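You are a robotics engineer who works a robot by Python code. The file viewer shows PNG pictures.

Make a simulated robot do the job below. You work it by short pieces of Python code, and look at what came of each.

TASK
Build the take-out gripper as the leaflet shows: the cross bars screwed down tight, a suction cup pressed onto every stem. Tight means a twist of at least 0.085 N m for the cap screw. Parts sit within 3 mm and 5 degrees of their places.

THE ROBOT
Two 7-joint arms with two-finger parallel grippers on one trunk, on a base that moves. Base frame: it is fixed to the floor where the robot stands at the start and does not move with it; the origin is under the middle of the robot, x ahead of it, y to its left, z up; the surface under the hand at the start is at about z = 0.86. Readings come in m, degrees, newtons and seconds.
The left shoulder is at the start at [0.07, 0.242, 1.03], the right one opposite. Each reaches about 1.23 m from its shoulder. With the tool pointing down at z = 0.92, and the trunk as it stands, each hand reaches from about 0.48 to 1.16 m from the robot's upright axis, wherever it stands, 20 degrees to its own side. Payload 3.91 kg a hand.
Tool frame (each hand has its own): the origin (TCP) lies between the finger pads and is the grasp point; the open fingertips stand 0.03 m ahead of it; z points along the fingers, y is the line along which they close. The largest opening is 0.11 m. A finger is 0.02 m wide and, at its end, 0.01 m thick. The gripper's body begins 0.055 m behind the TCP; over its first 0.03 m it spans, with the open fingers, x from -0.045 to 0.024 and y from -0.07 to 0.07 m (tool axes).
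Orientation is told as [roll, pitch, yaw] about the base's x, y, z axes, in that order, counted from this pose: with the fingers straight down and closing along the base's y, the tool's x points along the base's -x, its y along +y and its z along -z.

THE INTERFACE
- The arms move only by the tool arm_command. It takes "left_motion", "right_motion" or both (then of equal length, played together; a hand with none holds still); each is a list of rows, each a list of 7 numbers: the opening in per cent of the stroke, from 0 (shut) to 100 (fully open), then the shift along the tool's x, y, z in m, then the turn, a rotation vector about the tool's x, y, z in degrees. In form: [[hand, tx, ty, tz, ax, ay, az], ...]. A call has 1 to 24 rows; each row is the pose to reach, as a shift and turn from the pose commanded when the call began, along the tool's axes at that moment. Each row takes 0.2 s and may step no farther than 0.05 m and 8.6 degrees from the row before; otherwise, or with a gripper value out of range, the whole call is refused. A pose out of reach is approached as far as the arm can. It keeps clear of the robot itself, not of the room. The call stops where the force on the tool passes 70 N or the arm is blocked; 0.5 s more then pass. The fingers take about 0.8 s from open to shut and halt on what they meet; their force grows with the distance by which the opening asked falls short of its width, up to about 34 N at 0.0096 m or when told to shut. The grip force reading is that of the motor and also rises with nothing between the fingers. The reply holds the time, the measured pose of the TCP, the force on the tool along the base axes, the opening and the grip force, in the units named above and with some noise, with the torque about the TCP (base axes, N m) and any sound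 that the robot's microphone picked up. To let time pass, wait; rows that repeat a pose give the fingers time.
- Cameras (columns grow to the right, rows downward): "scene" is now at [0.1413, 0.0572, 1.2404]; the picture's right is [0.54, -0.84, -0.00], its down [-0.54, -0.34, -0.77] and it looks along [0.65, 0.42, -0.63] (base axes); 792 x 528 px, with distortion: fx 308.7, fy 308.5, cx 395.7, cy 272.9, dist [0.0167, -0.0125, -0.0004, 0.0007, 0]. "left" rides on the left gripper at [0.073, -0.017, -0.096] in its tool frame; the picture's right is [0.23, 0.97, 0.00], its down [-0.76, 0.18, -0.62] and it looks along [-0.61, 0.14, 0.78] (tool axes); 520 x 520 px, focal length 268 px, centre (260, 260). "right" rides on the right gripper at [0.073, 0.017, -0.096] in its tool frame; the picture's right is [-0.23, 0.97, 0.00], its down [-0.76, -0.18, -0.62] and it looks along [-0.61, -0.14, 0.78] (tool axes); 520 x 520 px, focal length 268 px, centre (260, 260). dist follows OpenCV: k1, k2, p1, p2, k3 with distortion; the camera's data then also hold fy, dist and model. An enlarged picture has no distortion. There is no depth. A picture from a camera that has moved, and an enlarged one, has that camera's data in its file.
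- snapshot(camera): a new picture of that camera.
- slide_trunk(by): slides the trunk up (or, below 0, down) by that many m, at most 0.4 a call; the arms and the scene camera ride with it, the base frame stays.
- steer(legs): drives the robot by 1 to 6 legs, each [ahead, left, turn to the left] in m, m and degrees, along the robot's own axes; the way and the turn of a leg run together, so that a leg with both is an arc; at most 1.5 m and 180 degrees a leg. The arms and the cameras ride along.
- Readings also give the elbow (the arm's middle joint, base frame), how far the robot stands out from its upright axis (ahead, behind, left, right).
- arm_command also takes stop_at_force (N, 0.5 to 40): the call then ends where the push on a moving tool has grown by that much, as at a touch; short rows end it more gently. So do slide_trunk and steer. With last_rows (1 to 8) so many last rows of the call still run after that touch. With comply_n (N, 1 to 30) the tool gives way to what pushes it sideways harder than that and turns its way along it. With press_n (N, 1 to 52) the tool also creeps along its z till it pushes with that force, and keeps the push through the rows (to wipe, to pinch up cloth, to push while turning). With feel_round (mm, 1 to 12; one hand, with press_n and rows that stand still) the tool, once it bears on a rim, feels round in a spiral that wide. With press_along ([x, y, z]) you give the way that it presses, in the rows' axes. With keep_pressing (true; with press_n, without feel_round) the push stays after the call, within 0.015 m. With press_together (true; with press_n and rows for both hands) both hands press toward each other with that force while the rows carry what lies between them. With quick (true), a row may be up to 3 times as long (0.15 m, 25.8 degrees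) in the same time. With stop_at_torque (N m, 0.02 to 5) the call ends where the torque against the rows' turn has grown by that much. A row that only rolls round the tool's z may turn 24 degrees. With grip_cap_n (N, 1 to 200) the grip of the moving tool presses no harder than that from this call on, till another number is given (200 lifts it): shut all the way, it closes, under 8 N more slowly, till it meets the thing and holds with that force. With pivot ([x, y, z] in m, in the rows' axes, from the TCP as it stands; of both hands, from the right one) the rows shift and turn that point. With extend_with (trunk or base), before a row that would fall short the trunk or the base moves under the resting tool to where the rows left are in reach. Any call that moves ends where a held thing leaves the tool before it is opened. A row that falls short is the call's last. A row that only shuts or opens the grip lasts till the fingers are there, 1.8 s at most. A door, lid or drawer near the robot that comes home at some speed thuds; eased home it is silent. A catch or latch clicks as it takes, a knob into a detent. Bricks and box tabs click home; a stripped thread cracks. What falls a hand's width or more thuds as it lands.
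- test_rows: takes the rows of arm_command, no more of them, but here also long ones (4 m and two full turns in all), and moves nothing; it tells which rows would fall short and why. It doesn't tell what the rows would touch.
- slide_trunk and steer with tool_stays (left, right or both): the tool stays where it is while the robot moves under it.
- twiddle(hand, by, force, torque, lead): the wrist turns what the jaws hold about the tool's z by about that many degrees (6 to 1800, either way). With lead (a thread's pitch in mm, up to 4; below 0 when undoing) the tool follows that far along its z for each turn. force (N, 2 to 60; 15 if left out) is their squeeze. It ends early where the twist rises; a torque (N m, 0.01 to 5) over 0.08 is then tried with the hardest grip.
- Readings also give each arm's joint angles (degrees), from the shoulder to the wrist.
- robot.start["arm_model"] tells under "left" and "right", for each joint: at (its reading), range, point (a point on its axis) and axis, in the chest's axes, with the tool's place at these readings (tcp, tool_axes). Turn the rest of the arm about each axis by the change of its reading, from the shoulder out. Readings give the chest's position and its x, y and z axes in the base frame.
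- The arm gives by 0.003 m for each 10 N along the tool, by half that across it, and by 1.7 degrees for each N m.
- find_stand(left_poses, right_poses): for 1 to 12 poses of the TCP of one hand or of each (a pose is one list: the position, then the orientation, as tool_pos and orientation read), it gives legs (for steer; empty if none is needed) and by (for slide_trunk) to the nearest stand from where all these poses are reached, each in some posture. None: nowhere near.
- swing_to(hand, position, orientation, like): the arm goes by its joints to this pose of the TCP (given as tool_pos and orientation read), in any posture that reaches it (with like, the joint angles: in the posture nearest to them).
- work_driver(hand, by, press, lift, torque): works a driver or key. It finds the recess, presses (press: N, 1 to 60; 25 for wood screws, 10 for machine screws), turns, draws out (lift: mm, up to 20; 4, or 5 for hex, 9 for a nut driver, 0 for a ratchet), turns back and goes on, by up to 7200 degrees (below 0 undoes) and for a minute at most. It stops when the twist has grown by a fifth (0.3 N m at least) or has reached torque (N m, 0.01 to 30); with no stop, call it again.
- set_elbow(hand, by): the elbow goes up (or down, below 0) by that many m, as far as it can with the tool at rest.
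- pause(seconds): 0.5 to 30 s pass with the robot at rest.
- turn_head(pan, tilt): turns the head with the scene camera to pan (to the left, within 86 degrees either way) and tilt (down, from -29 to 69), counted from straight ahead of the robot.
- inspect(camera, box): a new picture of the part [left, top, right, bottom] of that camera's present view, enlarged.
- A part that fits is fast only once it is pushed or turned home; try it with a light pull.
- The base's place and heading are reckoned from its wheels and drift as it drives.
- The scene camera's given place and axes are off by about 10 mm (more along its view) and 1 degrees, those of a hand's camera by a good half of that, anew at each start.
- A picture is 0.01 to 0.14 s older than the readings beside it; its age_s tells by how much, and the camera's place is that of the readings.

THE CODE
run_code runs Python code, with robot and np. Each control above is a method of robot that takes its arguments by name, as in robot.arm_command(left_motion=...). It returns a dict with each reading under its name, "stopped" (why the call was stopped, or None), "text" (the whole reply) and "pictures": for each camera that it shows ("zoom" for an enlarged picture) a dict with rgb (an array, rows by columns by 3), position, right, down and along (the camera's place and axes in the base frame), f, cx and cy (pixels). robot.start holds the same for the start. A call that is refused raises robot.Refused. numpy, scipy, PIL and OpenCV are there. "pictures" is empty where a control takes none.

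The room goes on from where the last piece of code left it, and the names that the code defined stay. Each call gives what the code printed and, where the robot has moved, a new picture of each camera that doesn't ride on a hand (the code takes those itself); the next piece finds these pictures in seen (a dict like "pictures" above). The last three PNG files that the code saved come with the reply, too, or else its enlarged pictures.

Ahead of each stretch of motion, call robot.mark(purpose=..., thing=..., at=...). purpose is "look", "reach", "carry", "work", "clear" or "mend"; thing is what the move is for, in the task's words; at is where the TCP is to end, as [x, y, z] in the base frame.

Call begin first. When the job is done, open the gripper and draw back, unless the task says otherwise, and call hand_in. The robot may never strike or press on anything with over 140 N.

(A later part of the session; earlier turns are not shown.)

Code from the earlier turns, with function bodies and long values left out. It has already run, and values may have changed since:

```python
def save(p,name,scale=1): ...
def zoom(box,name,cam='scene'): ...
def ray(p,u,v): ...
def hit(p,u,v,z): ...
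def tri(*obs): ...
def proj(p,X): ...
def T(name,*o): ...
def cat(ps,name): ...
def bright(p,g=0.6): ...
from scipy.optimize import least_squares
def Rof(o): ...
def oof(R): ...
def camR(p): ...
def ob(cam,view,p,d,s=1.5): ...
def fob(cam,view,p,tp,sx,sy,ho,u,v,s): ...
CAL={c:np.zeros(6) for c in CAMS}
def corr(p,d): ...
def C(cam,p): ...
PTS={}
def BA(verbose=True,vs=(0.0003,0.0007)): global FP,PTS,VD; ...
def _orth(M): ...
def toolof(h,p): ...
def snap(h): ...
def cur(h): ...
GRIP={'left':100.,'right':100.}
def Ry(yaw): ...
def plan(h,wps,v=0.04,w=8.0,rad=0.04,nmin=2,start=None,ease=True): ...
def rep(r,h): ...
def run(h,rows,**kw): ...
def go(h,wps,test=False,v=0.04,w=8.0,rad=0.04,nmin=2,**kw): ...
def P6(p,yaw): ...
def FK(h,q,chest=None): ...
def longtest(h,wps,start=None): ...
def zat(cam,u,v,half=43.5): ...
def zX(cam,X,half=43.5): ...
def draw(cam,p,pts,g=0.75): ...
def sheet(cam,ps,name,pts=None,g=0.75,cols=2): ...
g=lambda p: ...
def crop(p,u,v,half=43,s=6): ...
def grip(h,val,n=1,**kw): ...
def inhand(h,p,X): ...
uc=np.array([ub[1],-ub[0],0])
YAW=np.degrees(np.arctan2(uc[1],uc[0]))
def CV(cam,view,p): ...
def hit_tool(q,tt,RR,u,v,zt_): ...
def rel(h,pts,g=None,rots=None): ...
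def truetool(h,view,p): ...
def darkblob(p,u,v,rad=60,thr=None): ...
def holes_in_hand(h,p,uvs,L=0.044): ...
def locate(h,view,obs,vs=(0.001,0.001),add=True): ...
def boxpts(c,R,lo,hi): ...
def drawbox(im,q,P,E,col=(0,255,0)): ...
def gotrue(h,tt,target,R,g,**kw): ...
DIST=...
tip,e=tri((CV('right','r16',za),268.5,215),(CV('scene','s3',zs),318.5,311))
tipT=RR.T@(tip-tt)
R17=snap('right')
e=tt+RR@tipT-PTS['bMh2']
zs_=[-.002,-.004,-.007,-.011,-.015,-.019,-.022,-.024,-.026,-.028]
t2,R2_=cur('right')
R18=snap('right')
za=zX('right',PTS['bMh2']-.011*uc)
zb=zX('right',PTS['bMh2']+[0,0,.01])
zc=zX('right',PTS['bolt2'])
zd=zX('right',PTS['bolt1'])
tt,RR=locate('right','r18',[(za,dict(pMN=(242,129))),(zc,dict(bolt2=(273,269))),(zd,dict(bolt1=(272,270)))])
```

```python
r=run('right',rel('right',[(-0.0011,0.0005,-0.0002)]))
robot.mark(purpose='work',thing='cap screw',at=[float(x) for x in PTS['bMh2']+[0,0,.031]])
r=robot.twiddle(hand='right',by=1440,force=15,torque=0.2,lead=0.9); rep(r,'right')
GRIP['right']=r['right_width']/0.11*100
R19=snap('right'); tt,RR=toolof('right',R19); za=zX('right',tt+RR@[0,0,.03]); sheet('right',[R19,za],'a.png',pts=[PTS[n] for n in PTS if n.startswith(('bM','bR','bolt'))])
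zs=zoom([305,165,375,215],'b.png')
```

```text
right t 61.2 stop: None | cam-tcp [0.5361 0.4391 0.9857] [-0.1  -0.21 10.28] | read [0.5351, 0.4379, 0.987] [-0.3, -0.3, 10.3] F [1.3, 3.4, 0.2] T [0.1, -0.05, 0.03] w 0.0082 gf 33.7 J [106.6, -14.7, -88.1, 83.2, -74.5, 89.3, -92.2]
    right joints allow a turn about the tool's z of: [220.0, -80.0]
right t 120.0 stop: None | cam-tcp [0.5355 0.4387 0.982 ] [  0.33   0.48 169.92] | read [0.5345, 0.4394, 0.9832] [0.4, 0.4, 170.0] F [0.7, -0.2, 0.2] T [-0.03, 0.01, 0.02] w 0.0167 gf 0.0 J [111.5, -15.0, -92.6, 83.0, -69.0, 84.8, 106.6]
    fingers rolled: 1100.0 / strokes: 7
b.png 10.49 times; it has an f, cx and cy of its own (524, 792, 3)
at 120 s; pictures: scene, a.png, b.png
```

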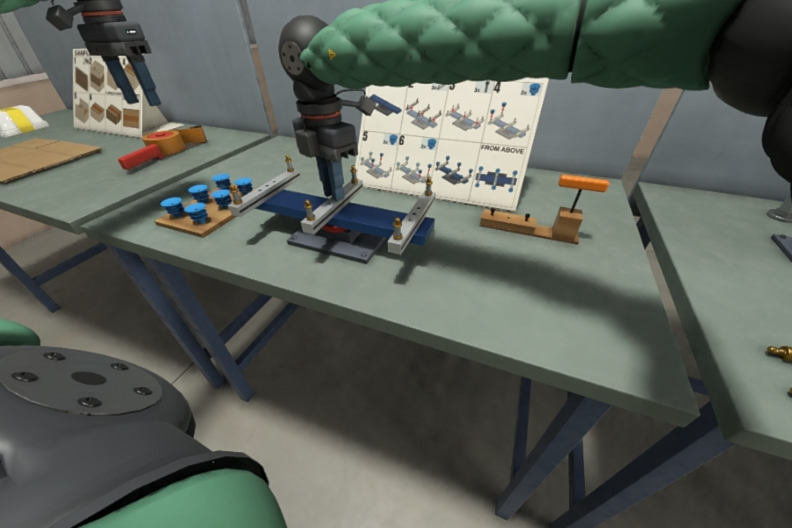

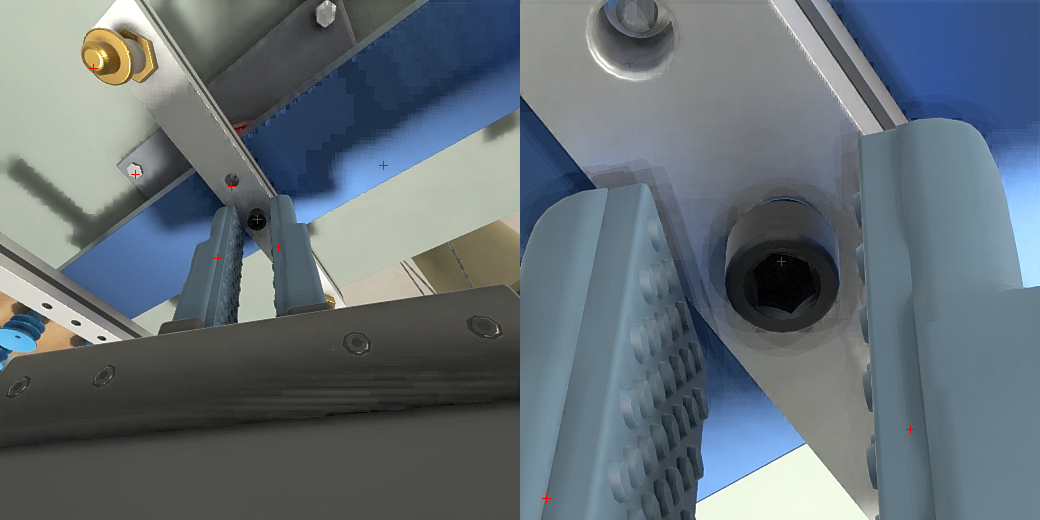

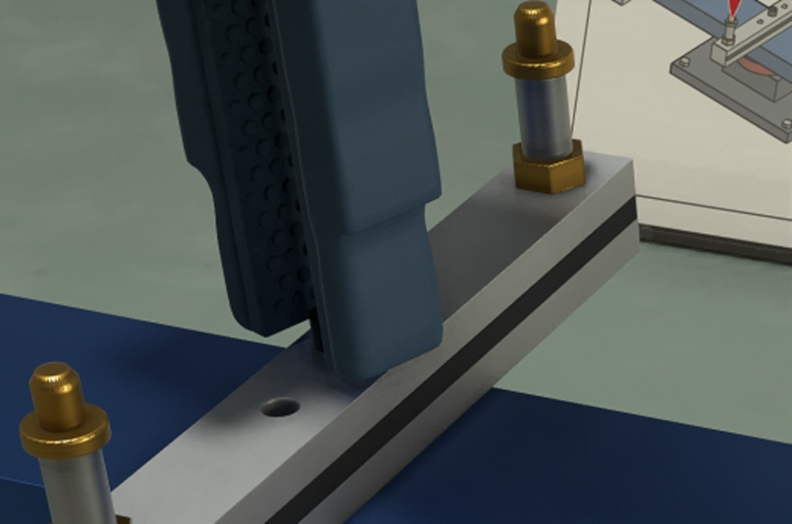

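```python
print(r['text'])
zb=zX('right',PTS['bMh3']); zc=zX('right',PTS['bMsF']); zd=zX('right',PTS['bolt3']); ze=zX('right',PTS['bLh2'])
sheet('right',[zb,zc,zd,ze],'a.png',pts=[PTS[n] for n in PTS if n.startswith(('bM','bL','bolt','pM'))])
```

```text
time_s: 120.0
left_tool_pos: [0.4604, 0.8602, 1.1103]
left_orientation: [0.0, -0.2, 10.6]
left_ft_force: [-0.6, 0.0, -0.1]
left_mean force: [0.27, 0.1, 0.11]
left_wrist_torque: [0.01, -0.02, 0.02]
left_width: 0.0563
left_gripper_force: 0.1
left_joint angles: [36.0, 115.2, -28.1, 92.9, 110.7, -98.1, 1.7]
left_elbow: [-0.0314, 0.7402, 1.2187]
right_tool_pos: [0.5345, 0.4394, 0.9832]
right_orientation: [0.4, 0.4, 170.0]
right_ft_force: [0.7, -0.2, 0.2]
right_mean force: [-0.05, -0.78, -0.17]
right_wrist_torque: [-0.03, 0.01, 0.02]
right_width: 0.0167
right_gripper_force: 0.0
right_joint angles: [111.5, -15.0, -92.6, 83.0, -69.0, 84.8, 106.6]
right_elbow: [0.5472, -0.0655, 1.2143]
trunk travel left (down, up): [-0.472, 0.468]
robot x, y, heading: [-0.0022, -0.0007, 0.3]
stands out: [0.642, 0.27, 0.92, 0.319]
chest position: [0.0051, 0.0078, 1.0264]
chest axes: [[1.0, -0.0001, -0.0063], [0.0, 1.0, -0.0077], [0.0063, 0.0077, 1.0]]
head pan, tilt: [32.5, 38.9]
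fingers rolled: 1100.0
strokes: 7
at 120 s; pictures: a.png
```

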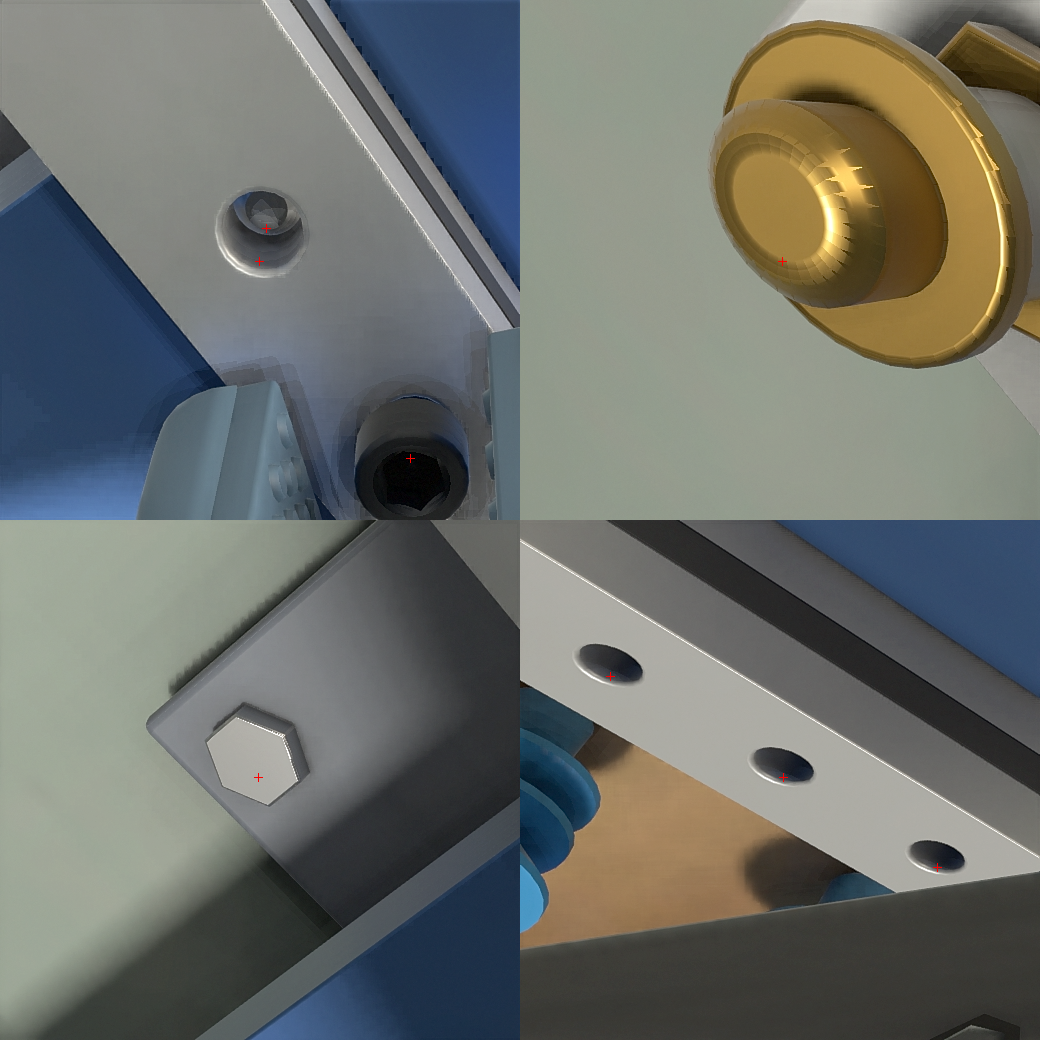

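```python
tt,RR=locate('right','r19',[(zb,dict(bMh3=(261,233),pMF=(265,213))),(zc,dict(bMsF=(258,209))),(zd,dict(bolt3=(252.5,241))),(ze,dict(bLh3=(88,144),bLh2=(262,245.5),bLh1=(416.5,336.5)))],vs=(0.0015,0.001))
q=CV('right','r19',za)
for hz in (.006,.007,.008,.009,.010): print(hz,proj(q,PTS['hM']+[0,0,.02+hz]))
print('fingertip above bar',1000*((tt+RR@[0,0,.03])[2]-PTS['bMh2'][2]),'axis err',1000*(tt+RR@[0,0,.028]-PTS['hM']))
zs2=zoom([312,178,362,212],'b.png')
```

```text
locate r19 res [-0.3  3.7  2.9 -8.2 -1.3  2.3  4.2  1.2 -1.6 -0.9 -1.7  0.3 -1.1 -0.2] true-cam [-1.59  0.99  0.45] [0.5339 0.4397 0.9824] [  0.38   0.47 169.89]
0.006 [263.0857 270.0136]
0.007 [263.0226 275.8952]
0.008 [262.9587 281.8453]
0.009 [262.8941 287.8652]
0.01 [262.8287 293.9561]
fingertip above bar 3.0361395658673462 axis err [-0.3924  0.597  25.0485]
b.png 14.61 times; it has an f, cx and cy of its own (524, 792, 3)
at 120 s; pictures: b.png
```

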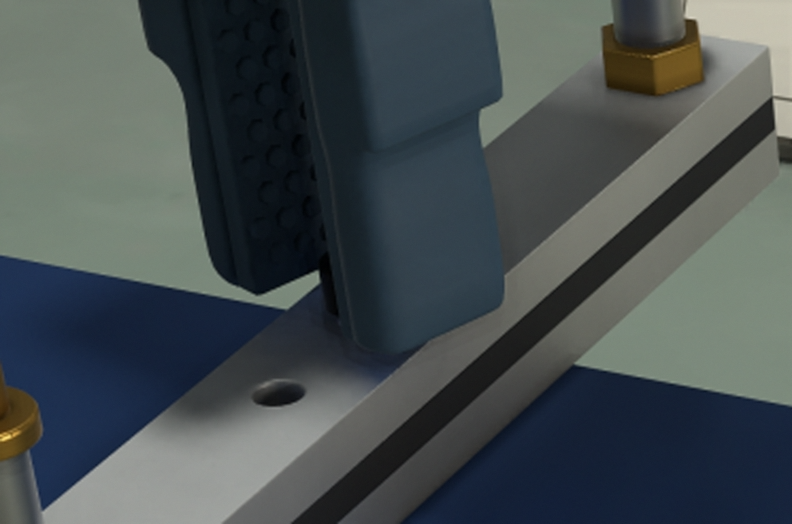

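```python
r=robot.twiddle(hand='right',by=1080,force=15,torque=0.2,lead=0.9); rep(r,'right')
GRIP['right']=r['right_width']/0.11*100
R20=snap('right'); tt,RR=toolof('right',R20); za=zX('right',tt+RR@[0,0,.03]); sheet('right',[R20,za],'a.png',pts=[PTS[n] for n in PTS if n.startswith(('bM','bR','bolt'))])
zs=zoom([305,165,375,215],'b.png')
```

```text
right t 198.8 stop: it turns too hard, or the strokes slip, at about 0.17 N m | cam-tcp [0.5346 0.4399 0.9826] [   0.78   -0.35 -129.74] | read [0.5349, 0.4398, 0.9829] [0.8, -0.5, -129.8] F [-0.2, -0.6, -0.5] T [-0.02, 0.02, 0.0] w 0.0159 gf 0.0 J [107.3, -15.1, -88.8, 82.7, -73.6, 89.4, 47.6]
    fingers rolled: 979.0 / strokes: 9 / stopped: it turns too hard, or the strokes slip, at about 0.17 N m
b.png 10.49 times; it has an f, cx and cy of its own (524, 792, 3)
at 199 s; pictures: scene, a.png, b.png
```

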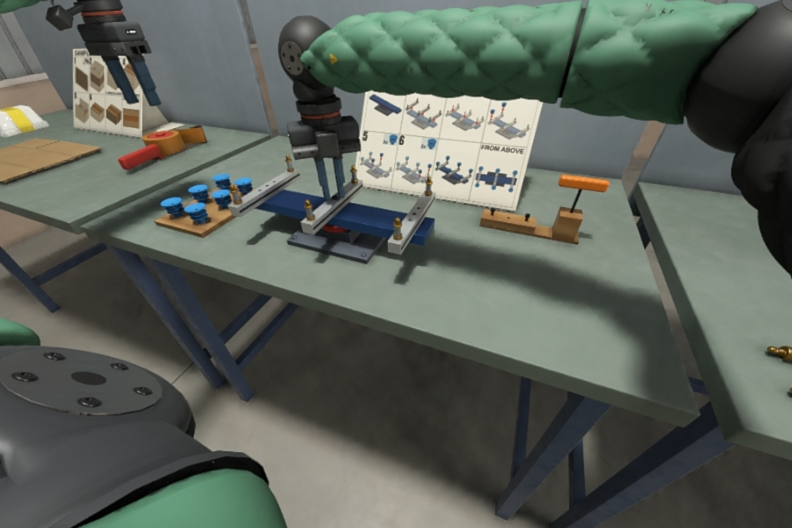

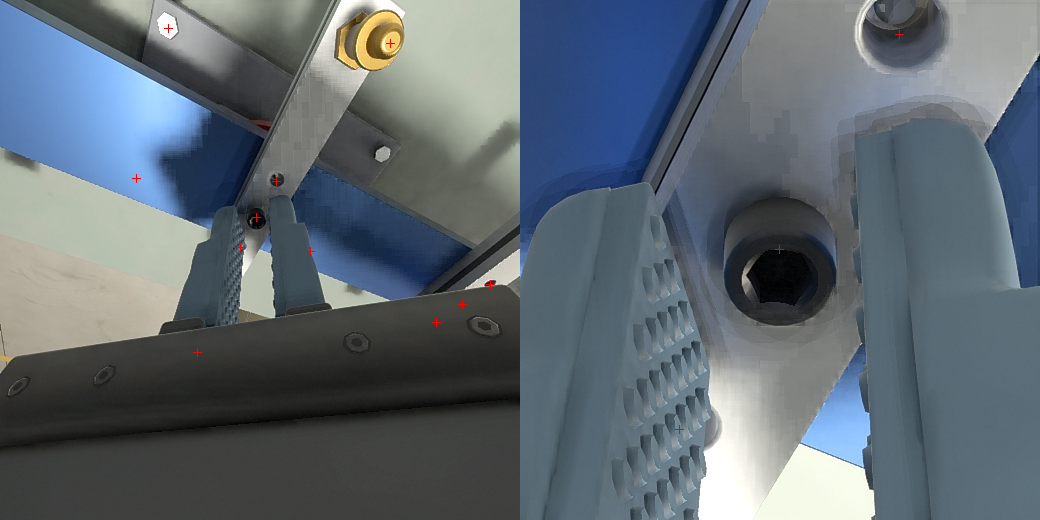

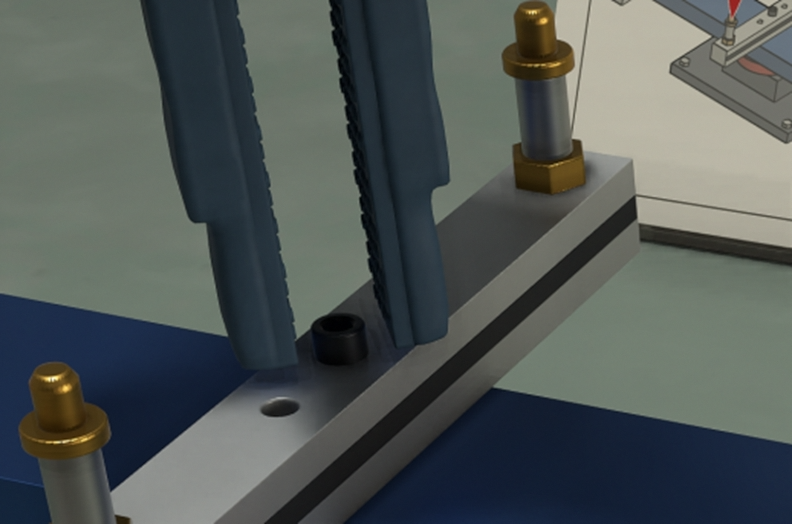

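```python
def locate_scene(p,dd,view):
    def res(d): return np.concatenate([(proj(corr(p,CAL['scene']+d),PTS[n])-uv)/1.5 for n,uv in dd.items()]+[d/np.array([.002]*3+[.002]*3)])
    s=least_squares(res,np.zeros(6),x_scale=.001); VD[view]=s.x; print('scene res',(res(s.x)[:-6]*1.5).round(1)); return corr(p,CAL['scene']+s.x)
q=locate_scene(zs,dict(bMh1=(280,406),bMsN=(54,370),bMsF=(535,9)),'s4')
print('head top at 6 mm',proj(q,PTS['hM']+[0,0,.026]),'at 7',proj(q,PTS['hM']+[0,0,.027]))
t,R=cur('right'); s=PTS['s3']
W=[(t+[0,0,0.085],Ry(-140),18),((s[0],s[1],1.075),Ry(-255),22),((s[0],s[1],.958),Ry(-261),22)]
rows=go('right',W,test=True,v=0.04,rad=0.04)
print(np.array(rows)[:,1:].round(3))
```

```text
scene res [ 1.1  1.2 -0.8 -0.2 -0.3 -0.9]
head top at 6 mm [341.9996 322.9882] at 7 [341.2377 317.8771]
21 every row is in reach
[[ -0.      0.     -0.019   0.183   0.063   2.307]
 [ -0.001   0.002  -0.057   0.548   0.185   7.244]
 [ -0.005   0.018  -0.08    0.769   0.222  14.834]
 [ -0.01    0.041  -0.085   0.814   0.18   22.481]
 [ -0.017   0.066  -0.085   0.815   0.117  30.129]
 [ -0.023   0.092  -0.085   0.816   0.055  37.776]
 [ -0.029   0.117  -0.085   0.817  -0.007  45.424]
 [ -0.035   0.142  -0.086   0.818  -0.07   53.071]
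 [ -0.041   0.167  -0.086   0.819  -0.132  60.718]
 [ -0.047   0.192  -0.086   0.82   -0.194  68.366]
 [ -0.054   0.217  -0.086   0.821  -0.257  76.013]
 [ -0.06    0.242  -0.086   0.821  -0.319  83.661]
 [ -0.066   0.268  -0.086   0.822  -0.381  91.308]
 [ -0.072   0.293  -0.086   0.823  -0.444  98.956]
 [ -0.078   0.318  -0.086   0.824  -0.506 106.603]
 [ -0.084   0.343  -0.086   0.825  -0.568 114.25 ]
 [ -0.09    0.367  -0.079   0.825  -0.631 121.898]
 [ -0.093   0.379  -0.046   0.82   -0.678 127.336]
 [ -0.093   0.378  -0.008   0.814  -0.697 129.296]
 [ -0.093   0.378   0.019   0.81   -0.71  130.669]
 [ -0.092   0.378   0.03    0.808  -0.716 131.257]]
at 199 s; pictures: scene
```

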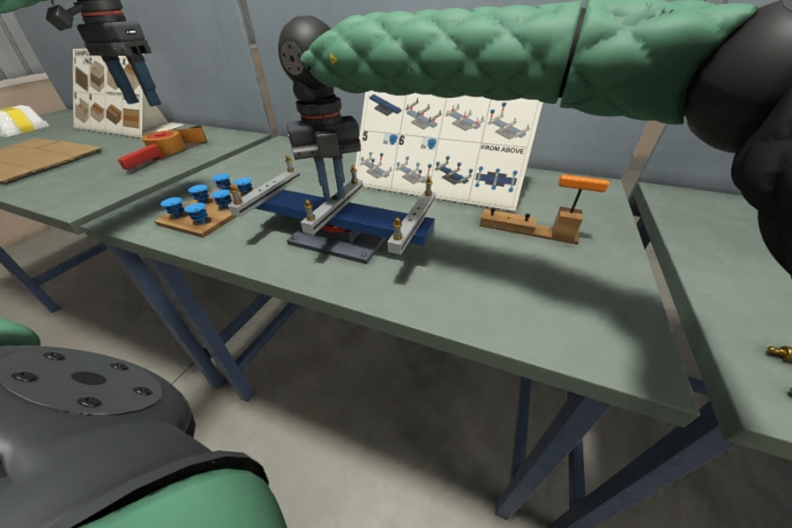

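```python
robot.mark(purpose='reach',thing='cap screw',at=[float(s[0]),float(s[1]),.9215])
W[-1]=((s[0],s[1],.960),Ry(-261),22)
r=go('right',W,v=0.04,rad=0.04)
R21=snap('right'); za=zX('right',PTS['s3']); zb=zX('right',PTS['s1']); zc=zX('right',PTS['kNL'])
sheet('right',[R21,za,zb,zc],'a.png',pts=[PTS[n] for n in PTS if n.startswith(('s','k','leaf'))])
zs=zoom([480,120,630,250],'b.png')
```

```text
right t 203.4 stop: None | cam-tcp [0.7671 0.1259 0.9568] [-0.05 -0.1  98.8 ] | read [0.7671, 0.1253, 0.9585] [0.0, -0.1, 98.8] F [-0.6, 0.7, -0.5] T [0.02, -0.01, 0.0] w 0.0233 gf 0.0 J [113.8, 13.6, -107.6, 90.1, -66.6, 78.6, 151.8]
    right joints allow a turn about the tool's z of: [50.0, -320.0]
b.png 4.04 times; it has an f, cx and cy of its own (524, 792, 3)
at 203 s; pictures: scene, a.png, b.png
```

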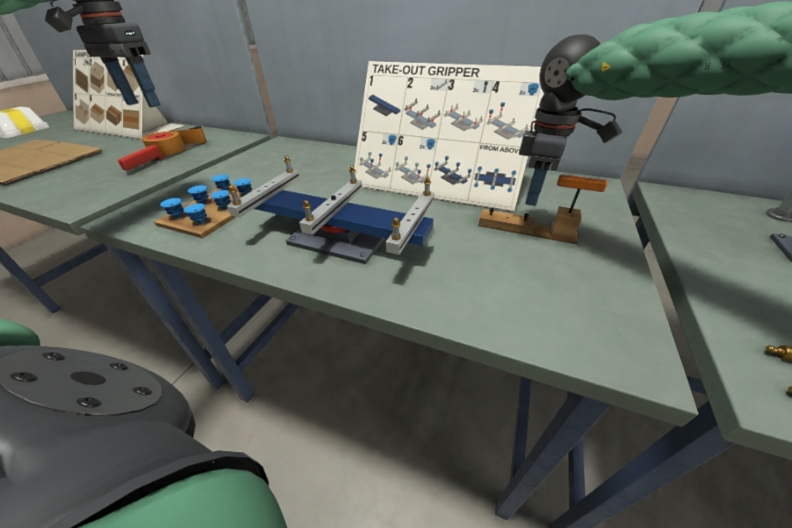

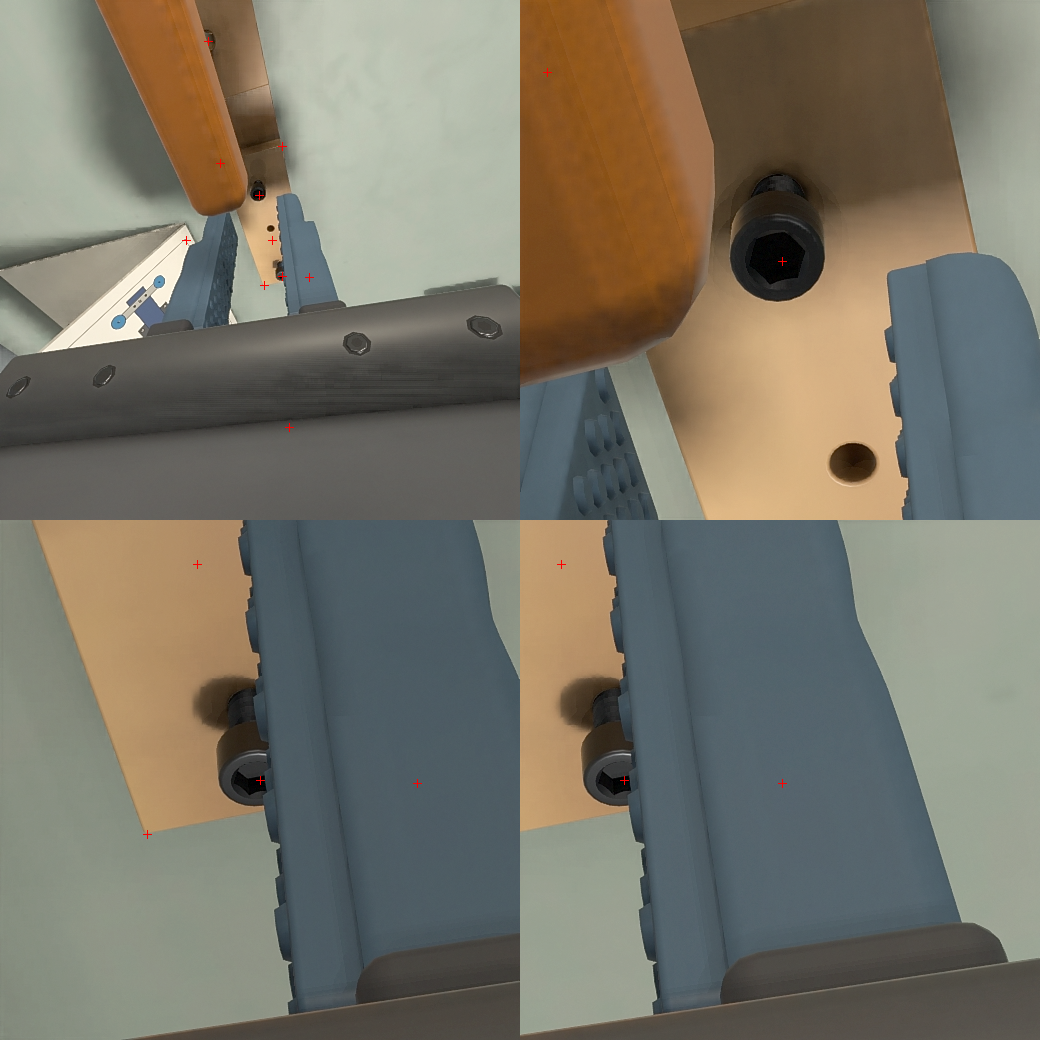

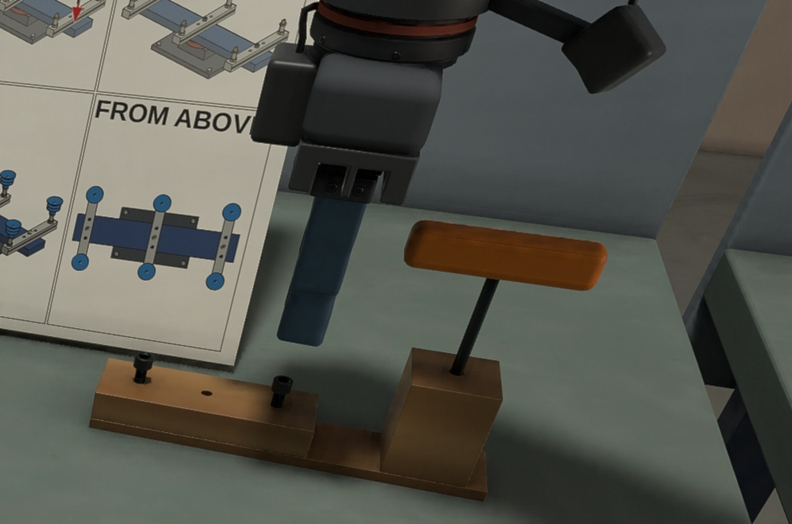

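```python
tt,RR=locate('right','r21',[(za,dict(s3=(257,260))),(zb,dict(s1=(256,259),kFL=(147,313)))])
print('s3 in tool',1000*RR.T@(PTS['s3']-tt))
r=gotrue('right',tt,PTS['s3']+[0,0,.0253],Ry(-261),19,v=0.008,stop_at_force=5)
R22=snap('right'); za=zX('right',PTS['s3']); zb=zX('right',PTS['s1']); zc=zX('right',PTS['kFL'])
sheet('right',[R22,za,zb,zc],'a.png',pts=[PTS[n] for n in PTS if n.startswith(('s','k','leaf'))])
zs=zoom([480,140,630,250],'b.png')
```

```text
locate r21 res [ 1.1  0.1  0.7  0.1 -2.2 -0.2] true-cam [-0.39  0.14  0.04] [0.7667 0.126  0.9569] [-0.05 -0.1  98.78]
s3 in tool [-0.9685  0.5663 60.398 ]
right t 205.5 stop: None | cam-tcp [0.7661 0.1278 0.9228] [ 0.2   0.07 98.78] | read [0.7653, 0.1273, 0.9233] [0.2, -0.1, 98.8] F [-0.4, -0.2, -0.2] T [-0.01, 0.02, -0.03] w 0.0216 gf 0.1 J [112.1, 13.3, -108.8, 90.6, -68.2, 76.8, 152.5]
    right joints allow a turn about the tool's z of: [40.0, -320.0]
b.png 4.78 times; it has an f, cx and cy of its own (524, 792, 3)
at 205 s; pictures: scene, a.png, b.png
```

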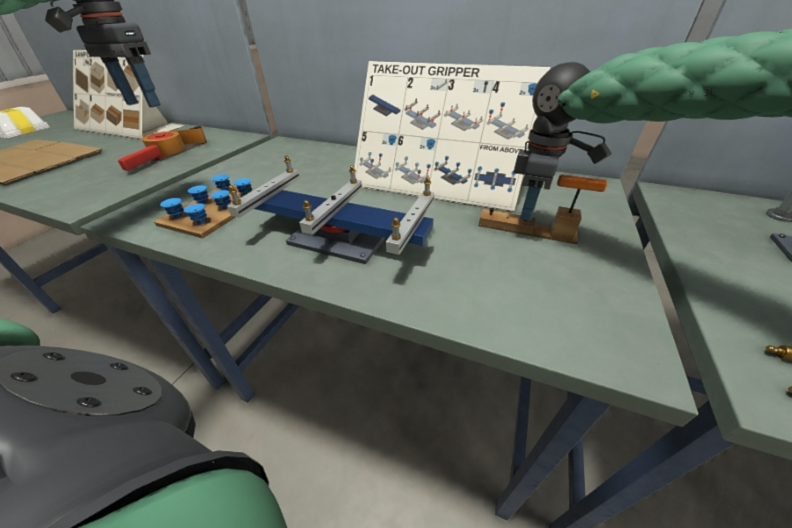

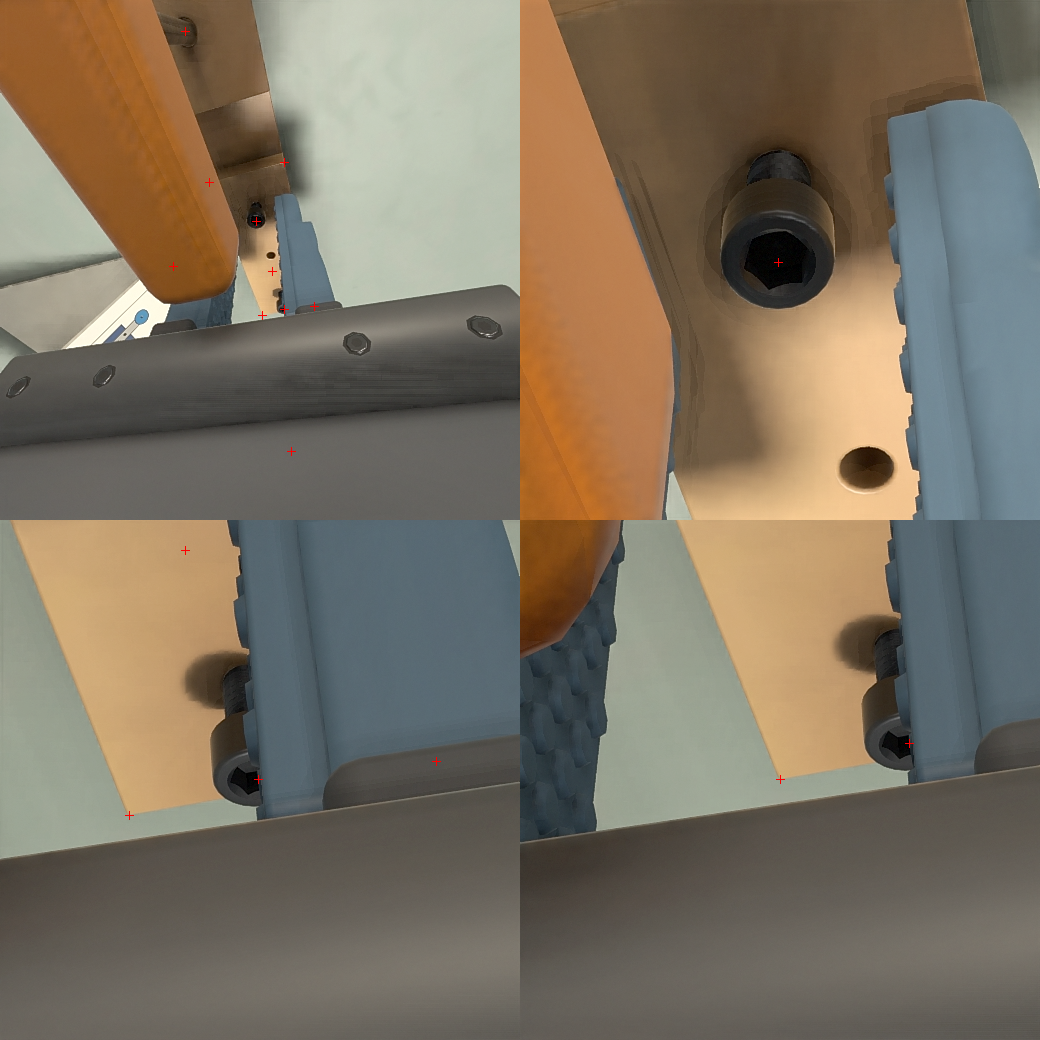

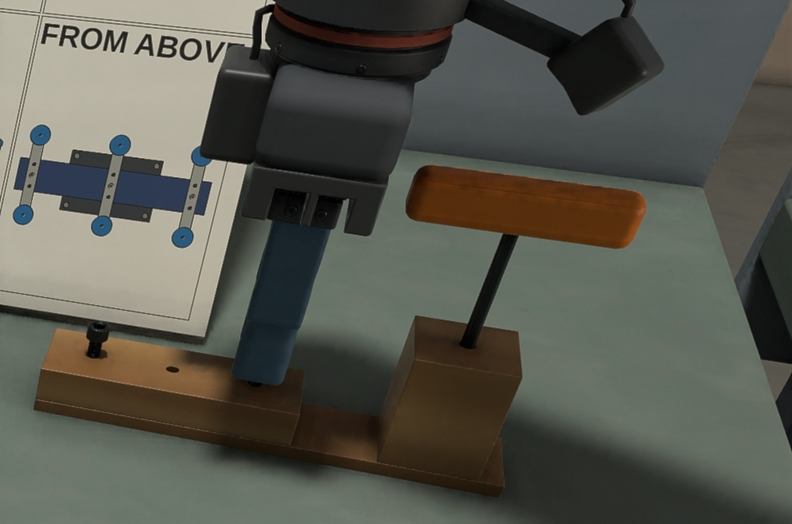

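```python
tt,RR=locate('right','r22',[(za,dict(s3=(258,260))),(zb,dict(kFL=(129,296)))]); e=RR.T@(PTS['s3']-tt); print(e*1000)
d=[float(e[0]*.7),float(e[1]*.7),float((e[2]-.025)*.8)]
r=run('right',[[16]+d+[0,0,0],[0]+d+[0,0,0]])
R23=snap('right'); z23=zX('right',PTS['s3'])
t,R=cur('right'); topR=PTS['bRh2']; RtR=Ry(YAW-180)
robot.mark(purpose='carry',thing='cap screw',at=[float(x) for x in topR+[0,0,.036]])
if 0.006<r['right_width']<0.011:
    r=go('right',[(t+[0,0,0.03],R,0),(t+[0,0,0.15],R,0),(topR+[0,0,.125],Ry(YAW-184),0),(topR+[0,0,.055+.012],RtR,0)],v=0.036,rad=[0.005,0.05,0.035])
R24=snap('right'); tt,RR=toolof('right',R24); za=zX('right',PTS['bRh2']+.004*uc); zb=zX('right',PTS['bRsF']); zc=zX('right',PTS['bMh2']); zd=zX('right',tt+RR@[0,0,.035])
sheet('right',[zd,za,zb,zc],'a.png',pts=[PTS[n] for n in PTS if n.startswith(('bM','bR','pR'))]+[tt+RR@[0,0,.054],tt+RR@[0,0,.025]])
zs=zoom([380,180,450,230],'b.png'); sheet('right',[z23,R24],'c.png',pts=[])
```

```text
locate r22 res [ 0.2  0.3 -0.2 -0.4] true-cam [ 0.05  0.38 -0.4 ] [0.7662 0.1282 0.9224] [ 0.2   0.08 98.78]
[ 1.0527  0.2422 25.8688]
right t 206.1 stop: None | cam-tcp [0.7665 0.1265 0.9228] [ 0.41  0.02 98.83] | read [0.7666, 0.127, 0.9231] [0.3, -0.1, 98.8] F [-0.6, 0.4, 0.3] T [0.06, -0.01, 0.0] w 0.0087 gf 34.3 J [112.0, 13.3, -108.8, 90.7, -68.2, 76.8, 152.5]
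    right joints allow a turn about the tool's z of: [40.0, -320.0]
right t 210.2 stop: None | cam-tcp [0.5614 0.2805 1.0182] [  -0.04    0.44 -169.15] | read [0.5601, 0.2805, 1.019] [-0.1, 0.3, -169.3] F [-0.5, 0.0, 0.0] T [0.0, 0.0, 0.03] w 0.0087 gf 34.0 J [111.7, 2.4, -90.3, 99.4, -69.2, 86.7, 85.8]
    right joints allow a turn about the tool's z of: [120.0, -260.0]
Traceback (most recent call last):
  File "code66", line 10, in <module>
    R24=snap('right'); tt,RR=toolof('right',R24); za=zX('right',PTS['bRh2']+.004*uc); zb=zX('right',PTS['bRsF']); zc=zX('right',PTS['bMh2']); zd=zX('right',tt+RR@[0,0,.035])
                                                                                                    ~~~^^^^^^^^
KeyError: 'bRsF'
at 210 s; pictures: scene, 489_zoom.png, 496_zoom.png
```

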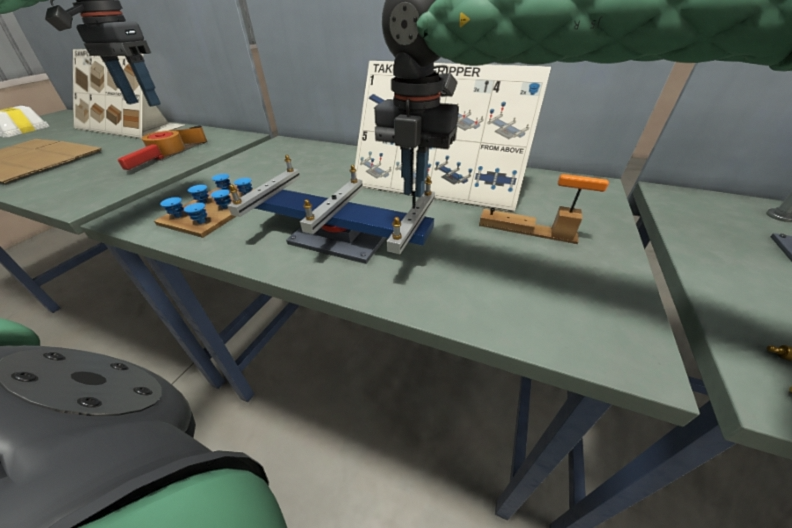

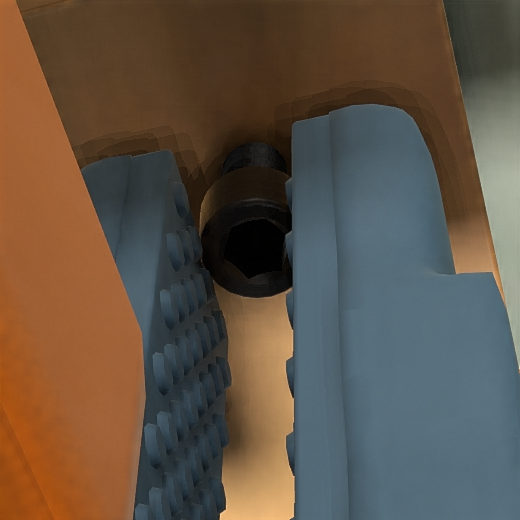

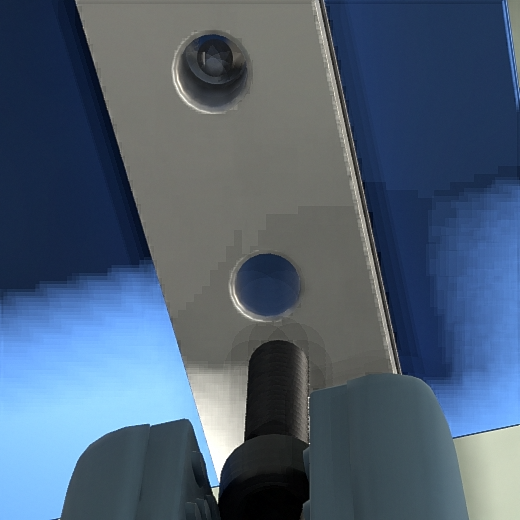

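```python
EX={'bRsF':PTS['hR']+.08*uc+[0,0,.0548],'bRsN':PTS['hR']-.08*uc+[0,0,.0548]}
zb=zX('right',EX['bRsF']); zc=zX('right',PTS['cRF']); zd=zX('right',tt+RR@[0,0,.035]); ze=zX('right',PTS['bMh3'])
sheet('right',[zd,zb,zc,ze],'a.png',pts=[PTS[n] for n in PTS if n.startswith(('bM','bR','pR','cR'))]+[tt+RR@[0,0,.054],tt+RR@[0,0,.025]]+list(EX.values()))
zs=zoom([375,175,455,240],'b.png')
```

```text
b.png 8.07 times; it has an f, cx and cy of its own (524, 792, 3)
at 210 s; pictures: a.png, b.png
```

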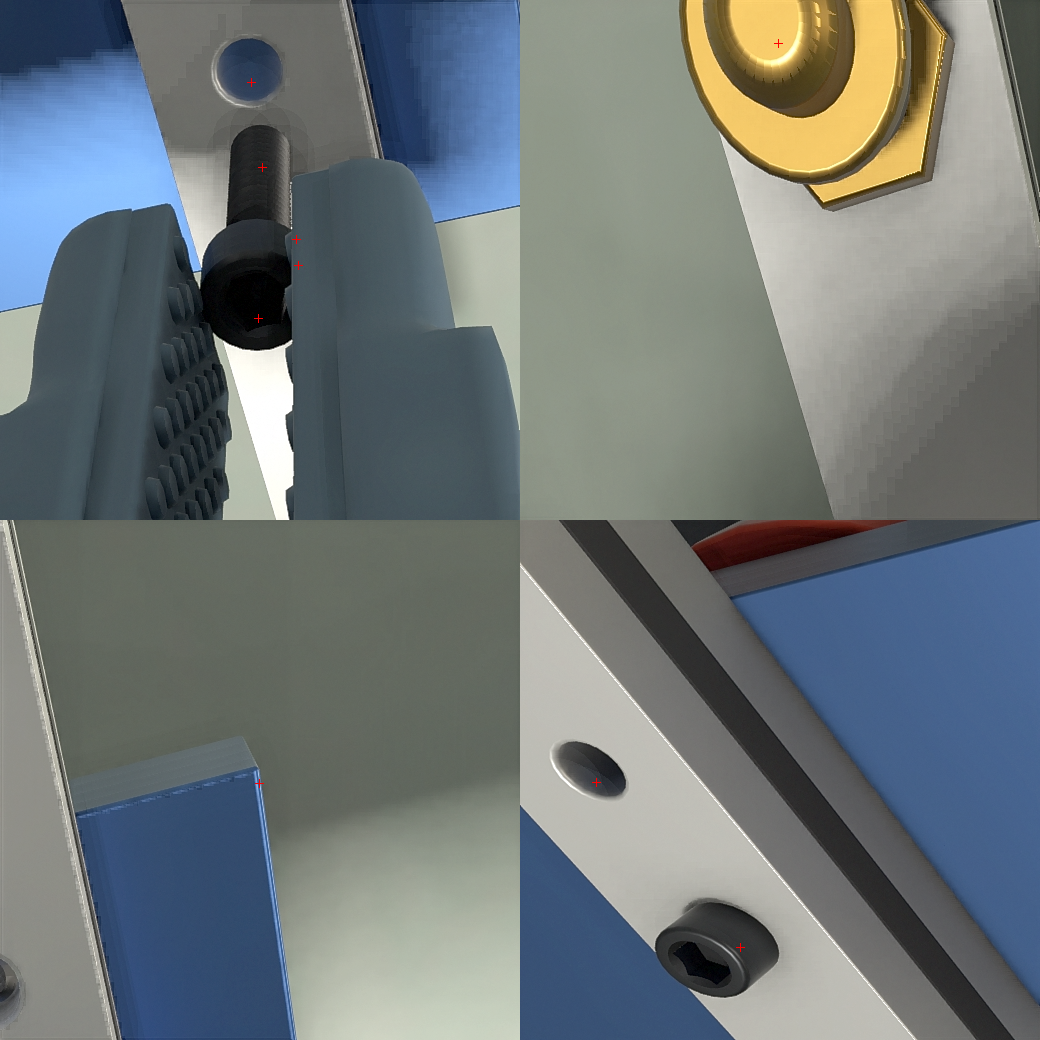

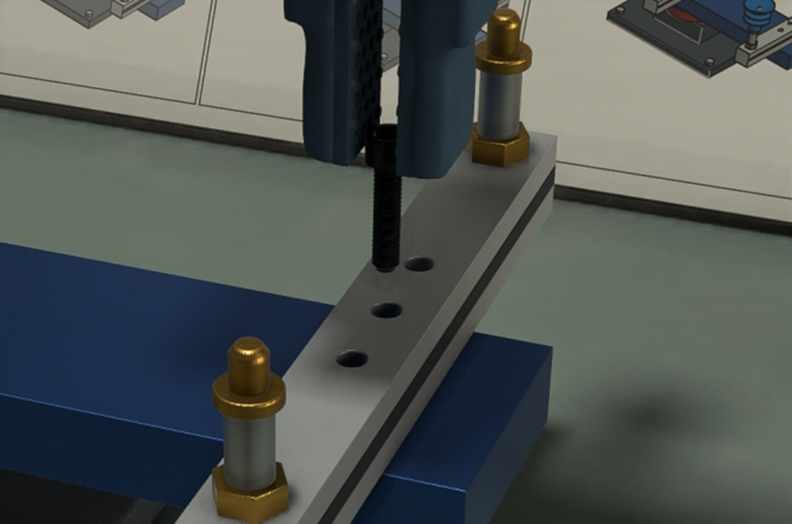

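```python
ob('right','r24',za,dict(bRh3=(212,71.5),bRh2=(265.5,286)),1); ob('right','r24',zb,dict(bRsF=(244,18)),2.5); ob('right','r24',zc,dict(cRF=(258,247)),1.5); ob('right','r24',ze,dict(bMh3=(68.5,249.5)),1.2)
ob('scene','s5',zs,dict(bRh1=(351.5,358.5),bRh2=(386.5,310.5),bRh3=(419,264.5),bRsN=(249,344),bRsF=(504,14),cRF=(552,347),cRN=(466,491)),2)
PTS.update(EX); DIST+=[('bRsN','bRsF',.16,.0002)]
BA(verbose=['bR','hR'],vs=(0.001,0.001))
tt,RR=truetool('right','r24',R24); print(tt-toolof('right',R24)[0])
tip,e=tri((CV('right','r24',zd),260.5,152),(CV('scene','s5',zs),385.5,261)); tipT=RR.T@(tip-tt); print('tip',tip,e,'in tool',1000*tipT,'to hole',1000*(tip-PTS['bRh2']))
print('head',1000*hit_tool(CV('right','r24',zd),tt,RR,258,301,tipT[2]-.0288))
e=tip-PTS['bRh2']
if np.linalg.norm(e[:2])<.008 and 0.008<e[2]<.02:
    dz=-(e[2]-0.005)
    r=run('right',rel('right',[(-e[0]*.5,-e[1]*.5,dz*.4),(-e[0]*.8,-e[1]*.8,dz*.8),(-e[0]*.8,-e[1]*.8,dz)]))
R25=snap('right'); za=zX('right',PTS['bRh2']+.009*uc); zc=zX('right',PTS['cRF']); ze=zX('right',PTS['bMh3'])
sheet('right',[za,zc,ze],'a.png',pts=[PTS[n] for n in PTS if n.startswith(('bM','bR','cR'))])
zs=zoom([375,175,455,240],'b.png')
```

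```text
cost 70.52360573015113 n 813 fp [0.0098 0.0298 0.0008]
scene [14.1962 14.6097  7.0158] [-0.9316 -0.684   0.4383] +- [0.9723 1.1362 0.8957] [0.0885 0.0766 0.0605]
left [ 4.475  -2.0187 -9.157 ] [-0.269   0.2869  0.6675] +- [0.2561 0.664  0.9134] [0.0842 0.0766 0.0618]
right [2.0121 1.6008 6.0684] [ 0.0604 -0.0153 -0.1292] +- [0.2259 0.6551 0.8714] [0.0814 0.0733 0.0582]
finger res [-0.3 -0.1 -0.2  0.3 -0.   0.  -0.1 -0.5 -0.  -0.6  0.5 -0.3  0.   0.4 -0.   1.   0.1 -0.3 -0.7 -0.5 -0.1  0.5 -0.4  0.3  0.1  0.2 -0.1 -0.1 -0.2 -0.6 -0.1
 -0.1 -0.2 -0.5  0.5  0.3]
bRh1 [0.5431 0.2777 0.9493] [0.3 0.4 1.1]
bRh2 [0.5648 0.2819 0.9492] [0.3 0.3 1.1]
bRh3 [0.5864 0.286  0.9492] [0.3 0.3 1.1]
bRsF [0.643  0.297  0.9842] [0.4 0.4 1.1]
bRsN [0.4859 0.2666 0.9843] [0.4 0.6 1.1]
hR [0.5646 0.282  0.9292] [0.3 0.3 1.1]
[-0.0008 -0.0001 -0.0002]
tip [0.5619 0.2807 0.9627] [0.0001, 0.0001] in tool [ 0.8937 -0.0558 55.2459] to hole [-2.9721 -1.2702 13.4929]
head [ 0.8112  0.162  26.4459]
right t 211.0 stop: None | cam-tcp [0.564  0.2814 1.0072] [  -0.08    0.37 -169.39] | read [0.5642, 0.2813, 1.0085] [0.0, 0.3, -169.3] F [0.1, 0.1, -0.1] T [-0.01, -0.05, 0.03] w 0.0087 gf 34.1 J [111.1, 2.3, -90.9, 99.4, -69.8, 86.2, 85.7]
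    right joints allow a turn about the tool's z of: [120.0, -260.0]
b.png 8.07 times; it has an f, cx and cy of its own (524, 792, 3)
at 211 s; pictures: scene, a.png, b.png
```

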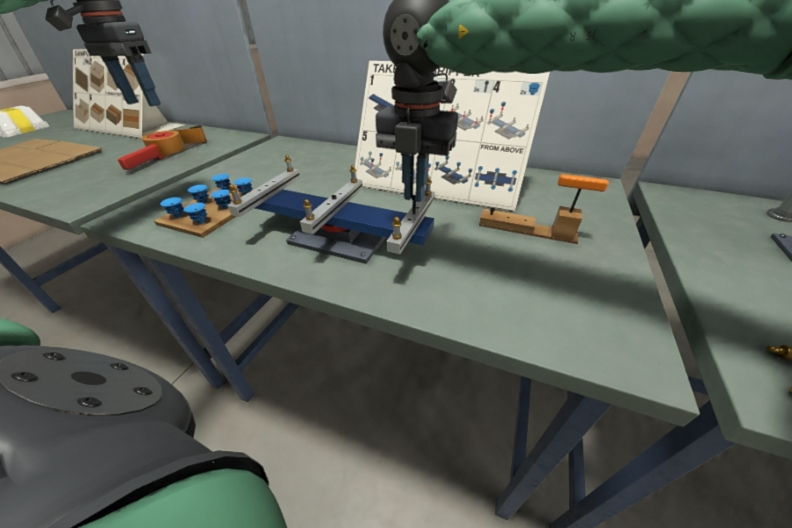

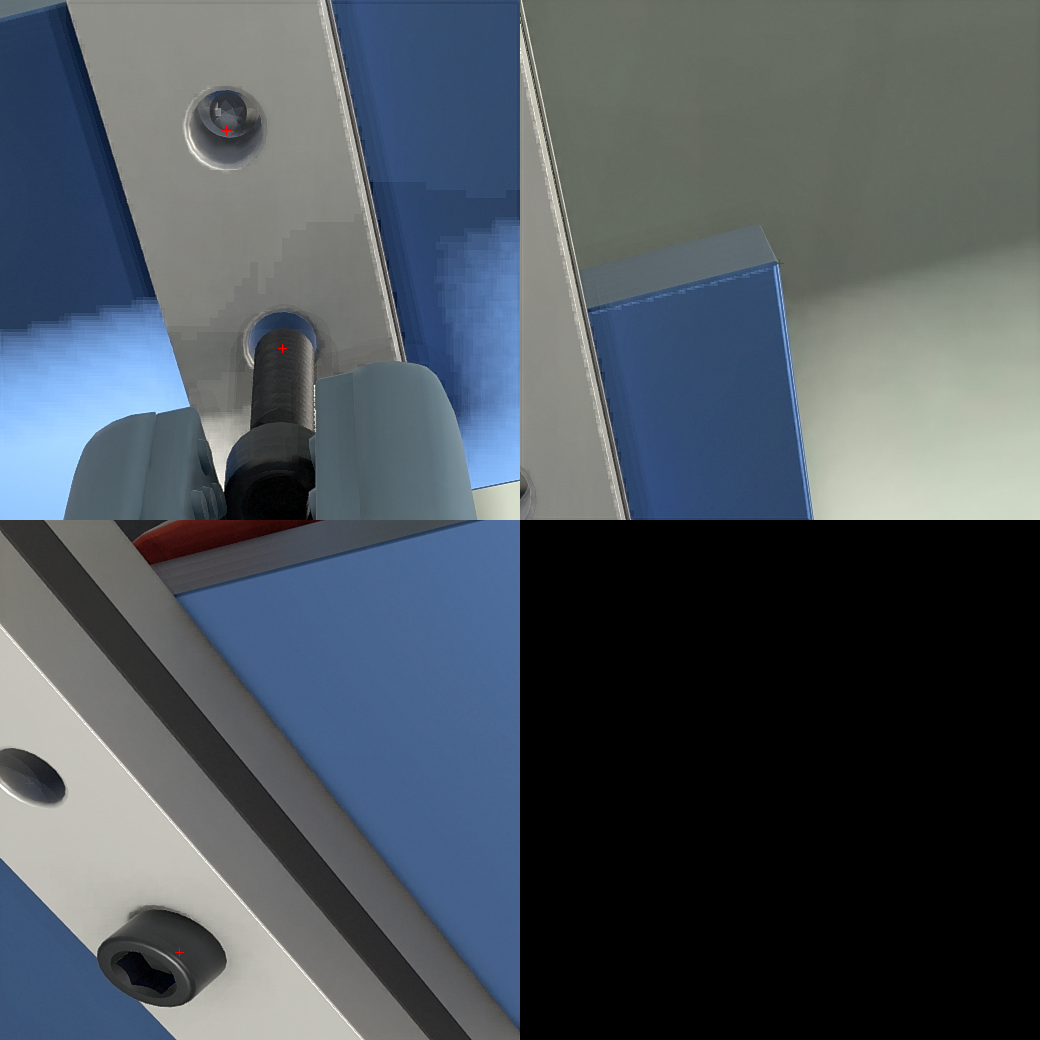

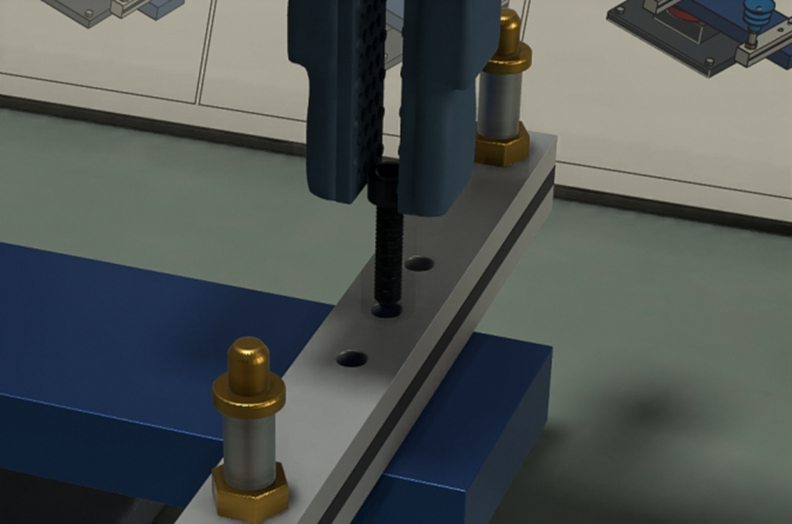

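```python
tt,RR=locate('right','r25',[(za,dict(bRh3=(225,128),bRh2=(281,346))),(zc,dict(cRF=(258,261))),(ze,dict(bMh3=(29,257)))])
e=tt+RR@tipT-PTS['bRh2']; print('tip err',e*1000)
zs_=[-.002,-.005,-.009,-.013,-.017,-.020,-.022,-.0235,-.025]
r=run('right',rel('right',[(-e[0]*.6,-e[1]*.6,z_) for z_ in zs_]),stop_at_force=4)
t2,R2_=cur('right'); print('tip',1000*(t2+(tt-toolof('right',R25)[0])+R2_@tipT-PTS['bRh2']))
R26=snap('right'); za=zX('right',PTS['bRh2']+.009*uc); zc=zX('right',PTS['cRF']); ze=zX('right',PTS['bMh2'])
sheet('right',[za,zc,ze],'a.png',pts=[PTS[n] for n in PTS if n.startswith(('bM','bR','cR'))])
zs=zoom([375,175,455,240],'b.png')
```

```text
locate r25 res [ 0.  -0.2  0.  -1.  -0.1 -0.1  0.1  1.4] true-cam [-0.12 -0.17  0.37] [0.5639 0.2812 1.0075] [  -0.11    0.37 -169.33]
tip err [ 0.2462 -0.2843  3.0804]
right t 213.1 stop: stopped in row 8 (right hand): the force on the tool changed by as much as was asked; the commanded pose now lies on the row's line, as far along as the tool got | cam-tcp [0.5645 0.2818 0.9877] [  -0.14    0.26 -169.22] | read [0.5639, 0.2822, 0.9875] [-0.1, 0.1, -169.3] F [-1.9, 1.3, -1.3] T [0.03, 0.06, 0.01] w 0.0087 gf 34.2 J [110.0, 2.1, -92.0, 100.0, -71.1, 85.1, 86.1]
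    right joints allow a turn about the tool's z of: [120.0, -260.0] / stopped in row 8 (right hand): the force on the tool changed by as much as was asked; the commanded pose now lies on the row's line, as far along as the tool got
tip [  0.6173   0.0621 -16.362 ]
b.png 8.07 times; it has an f, cx and cy of its own (524, 792, 3)
at 213 s; pictures: scene, a.png, b.png
```

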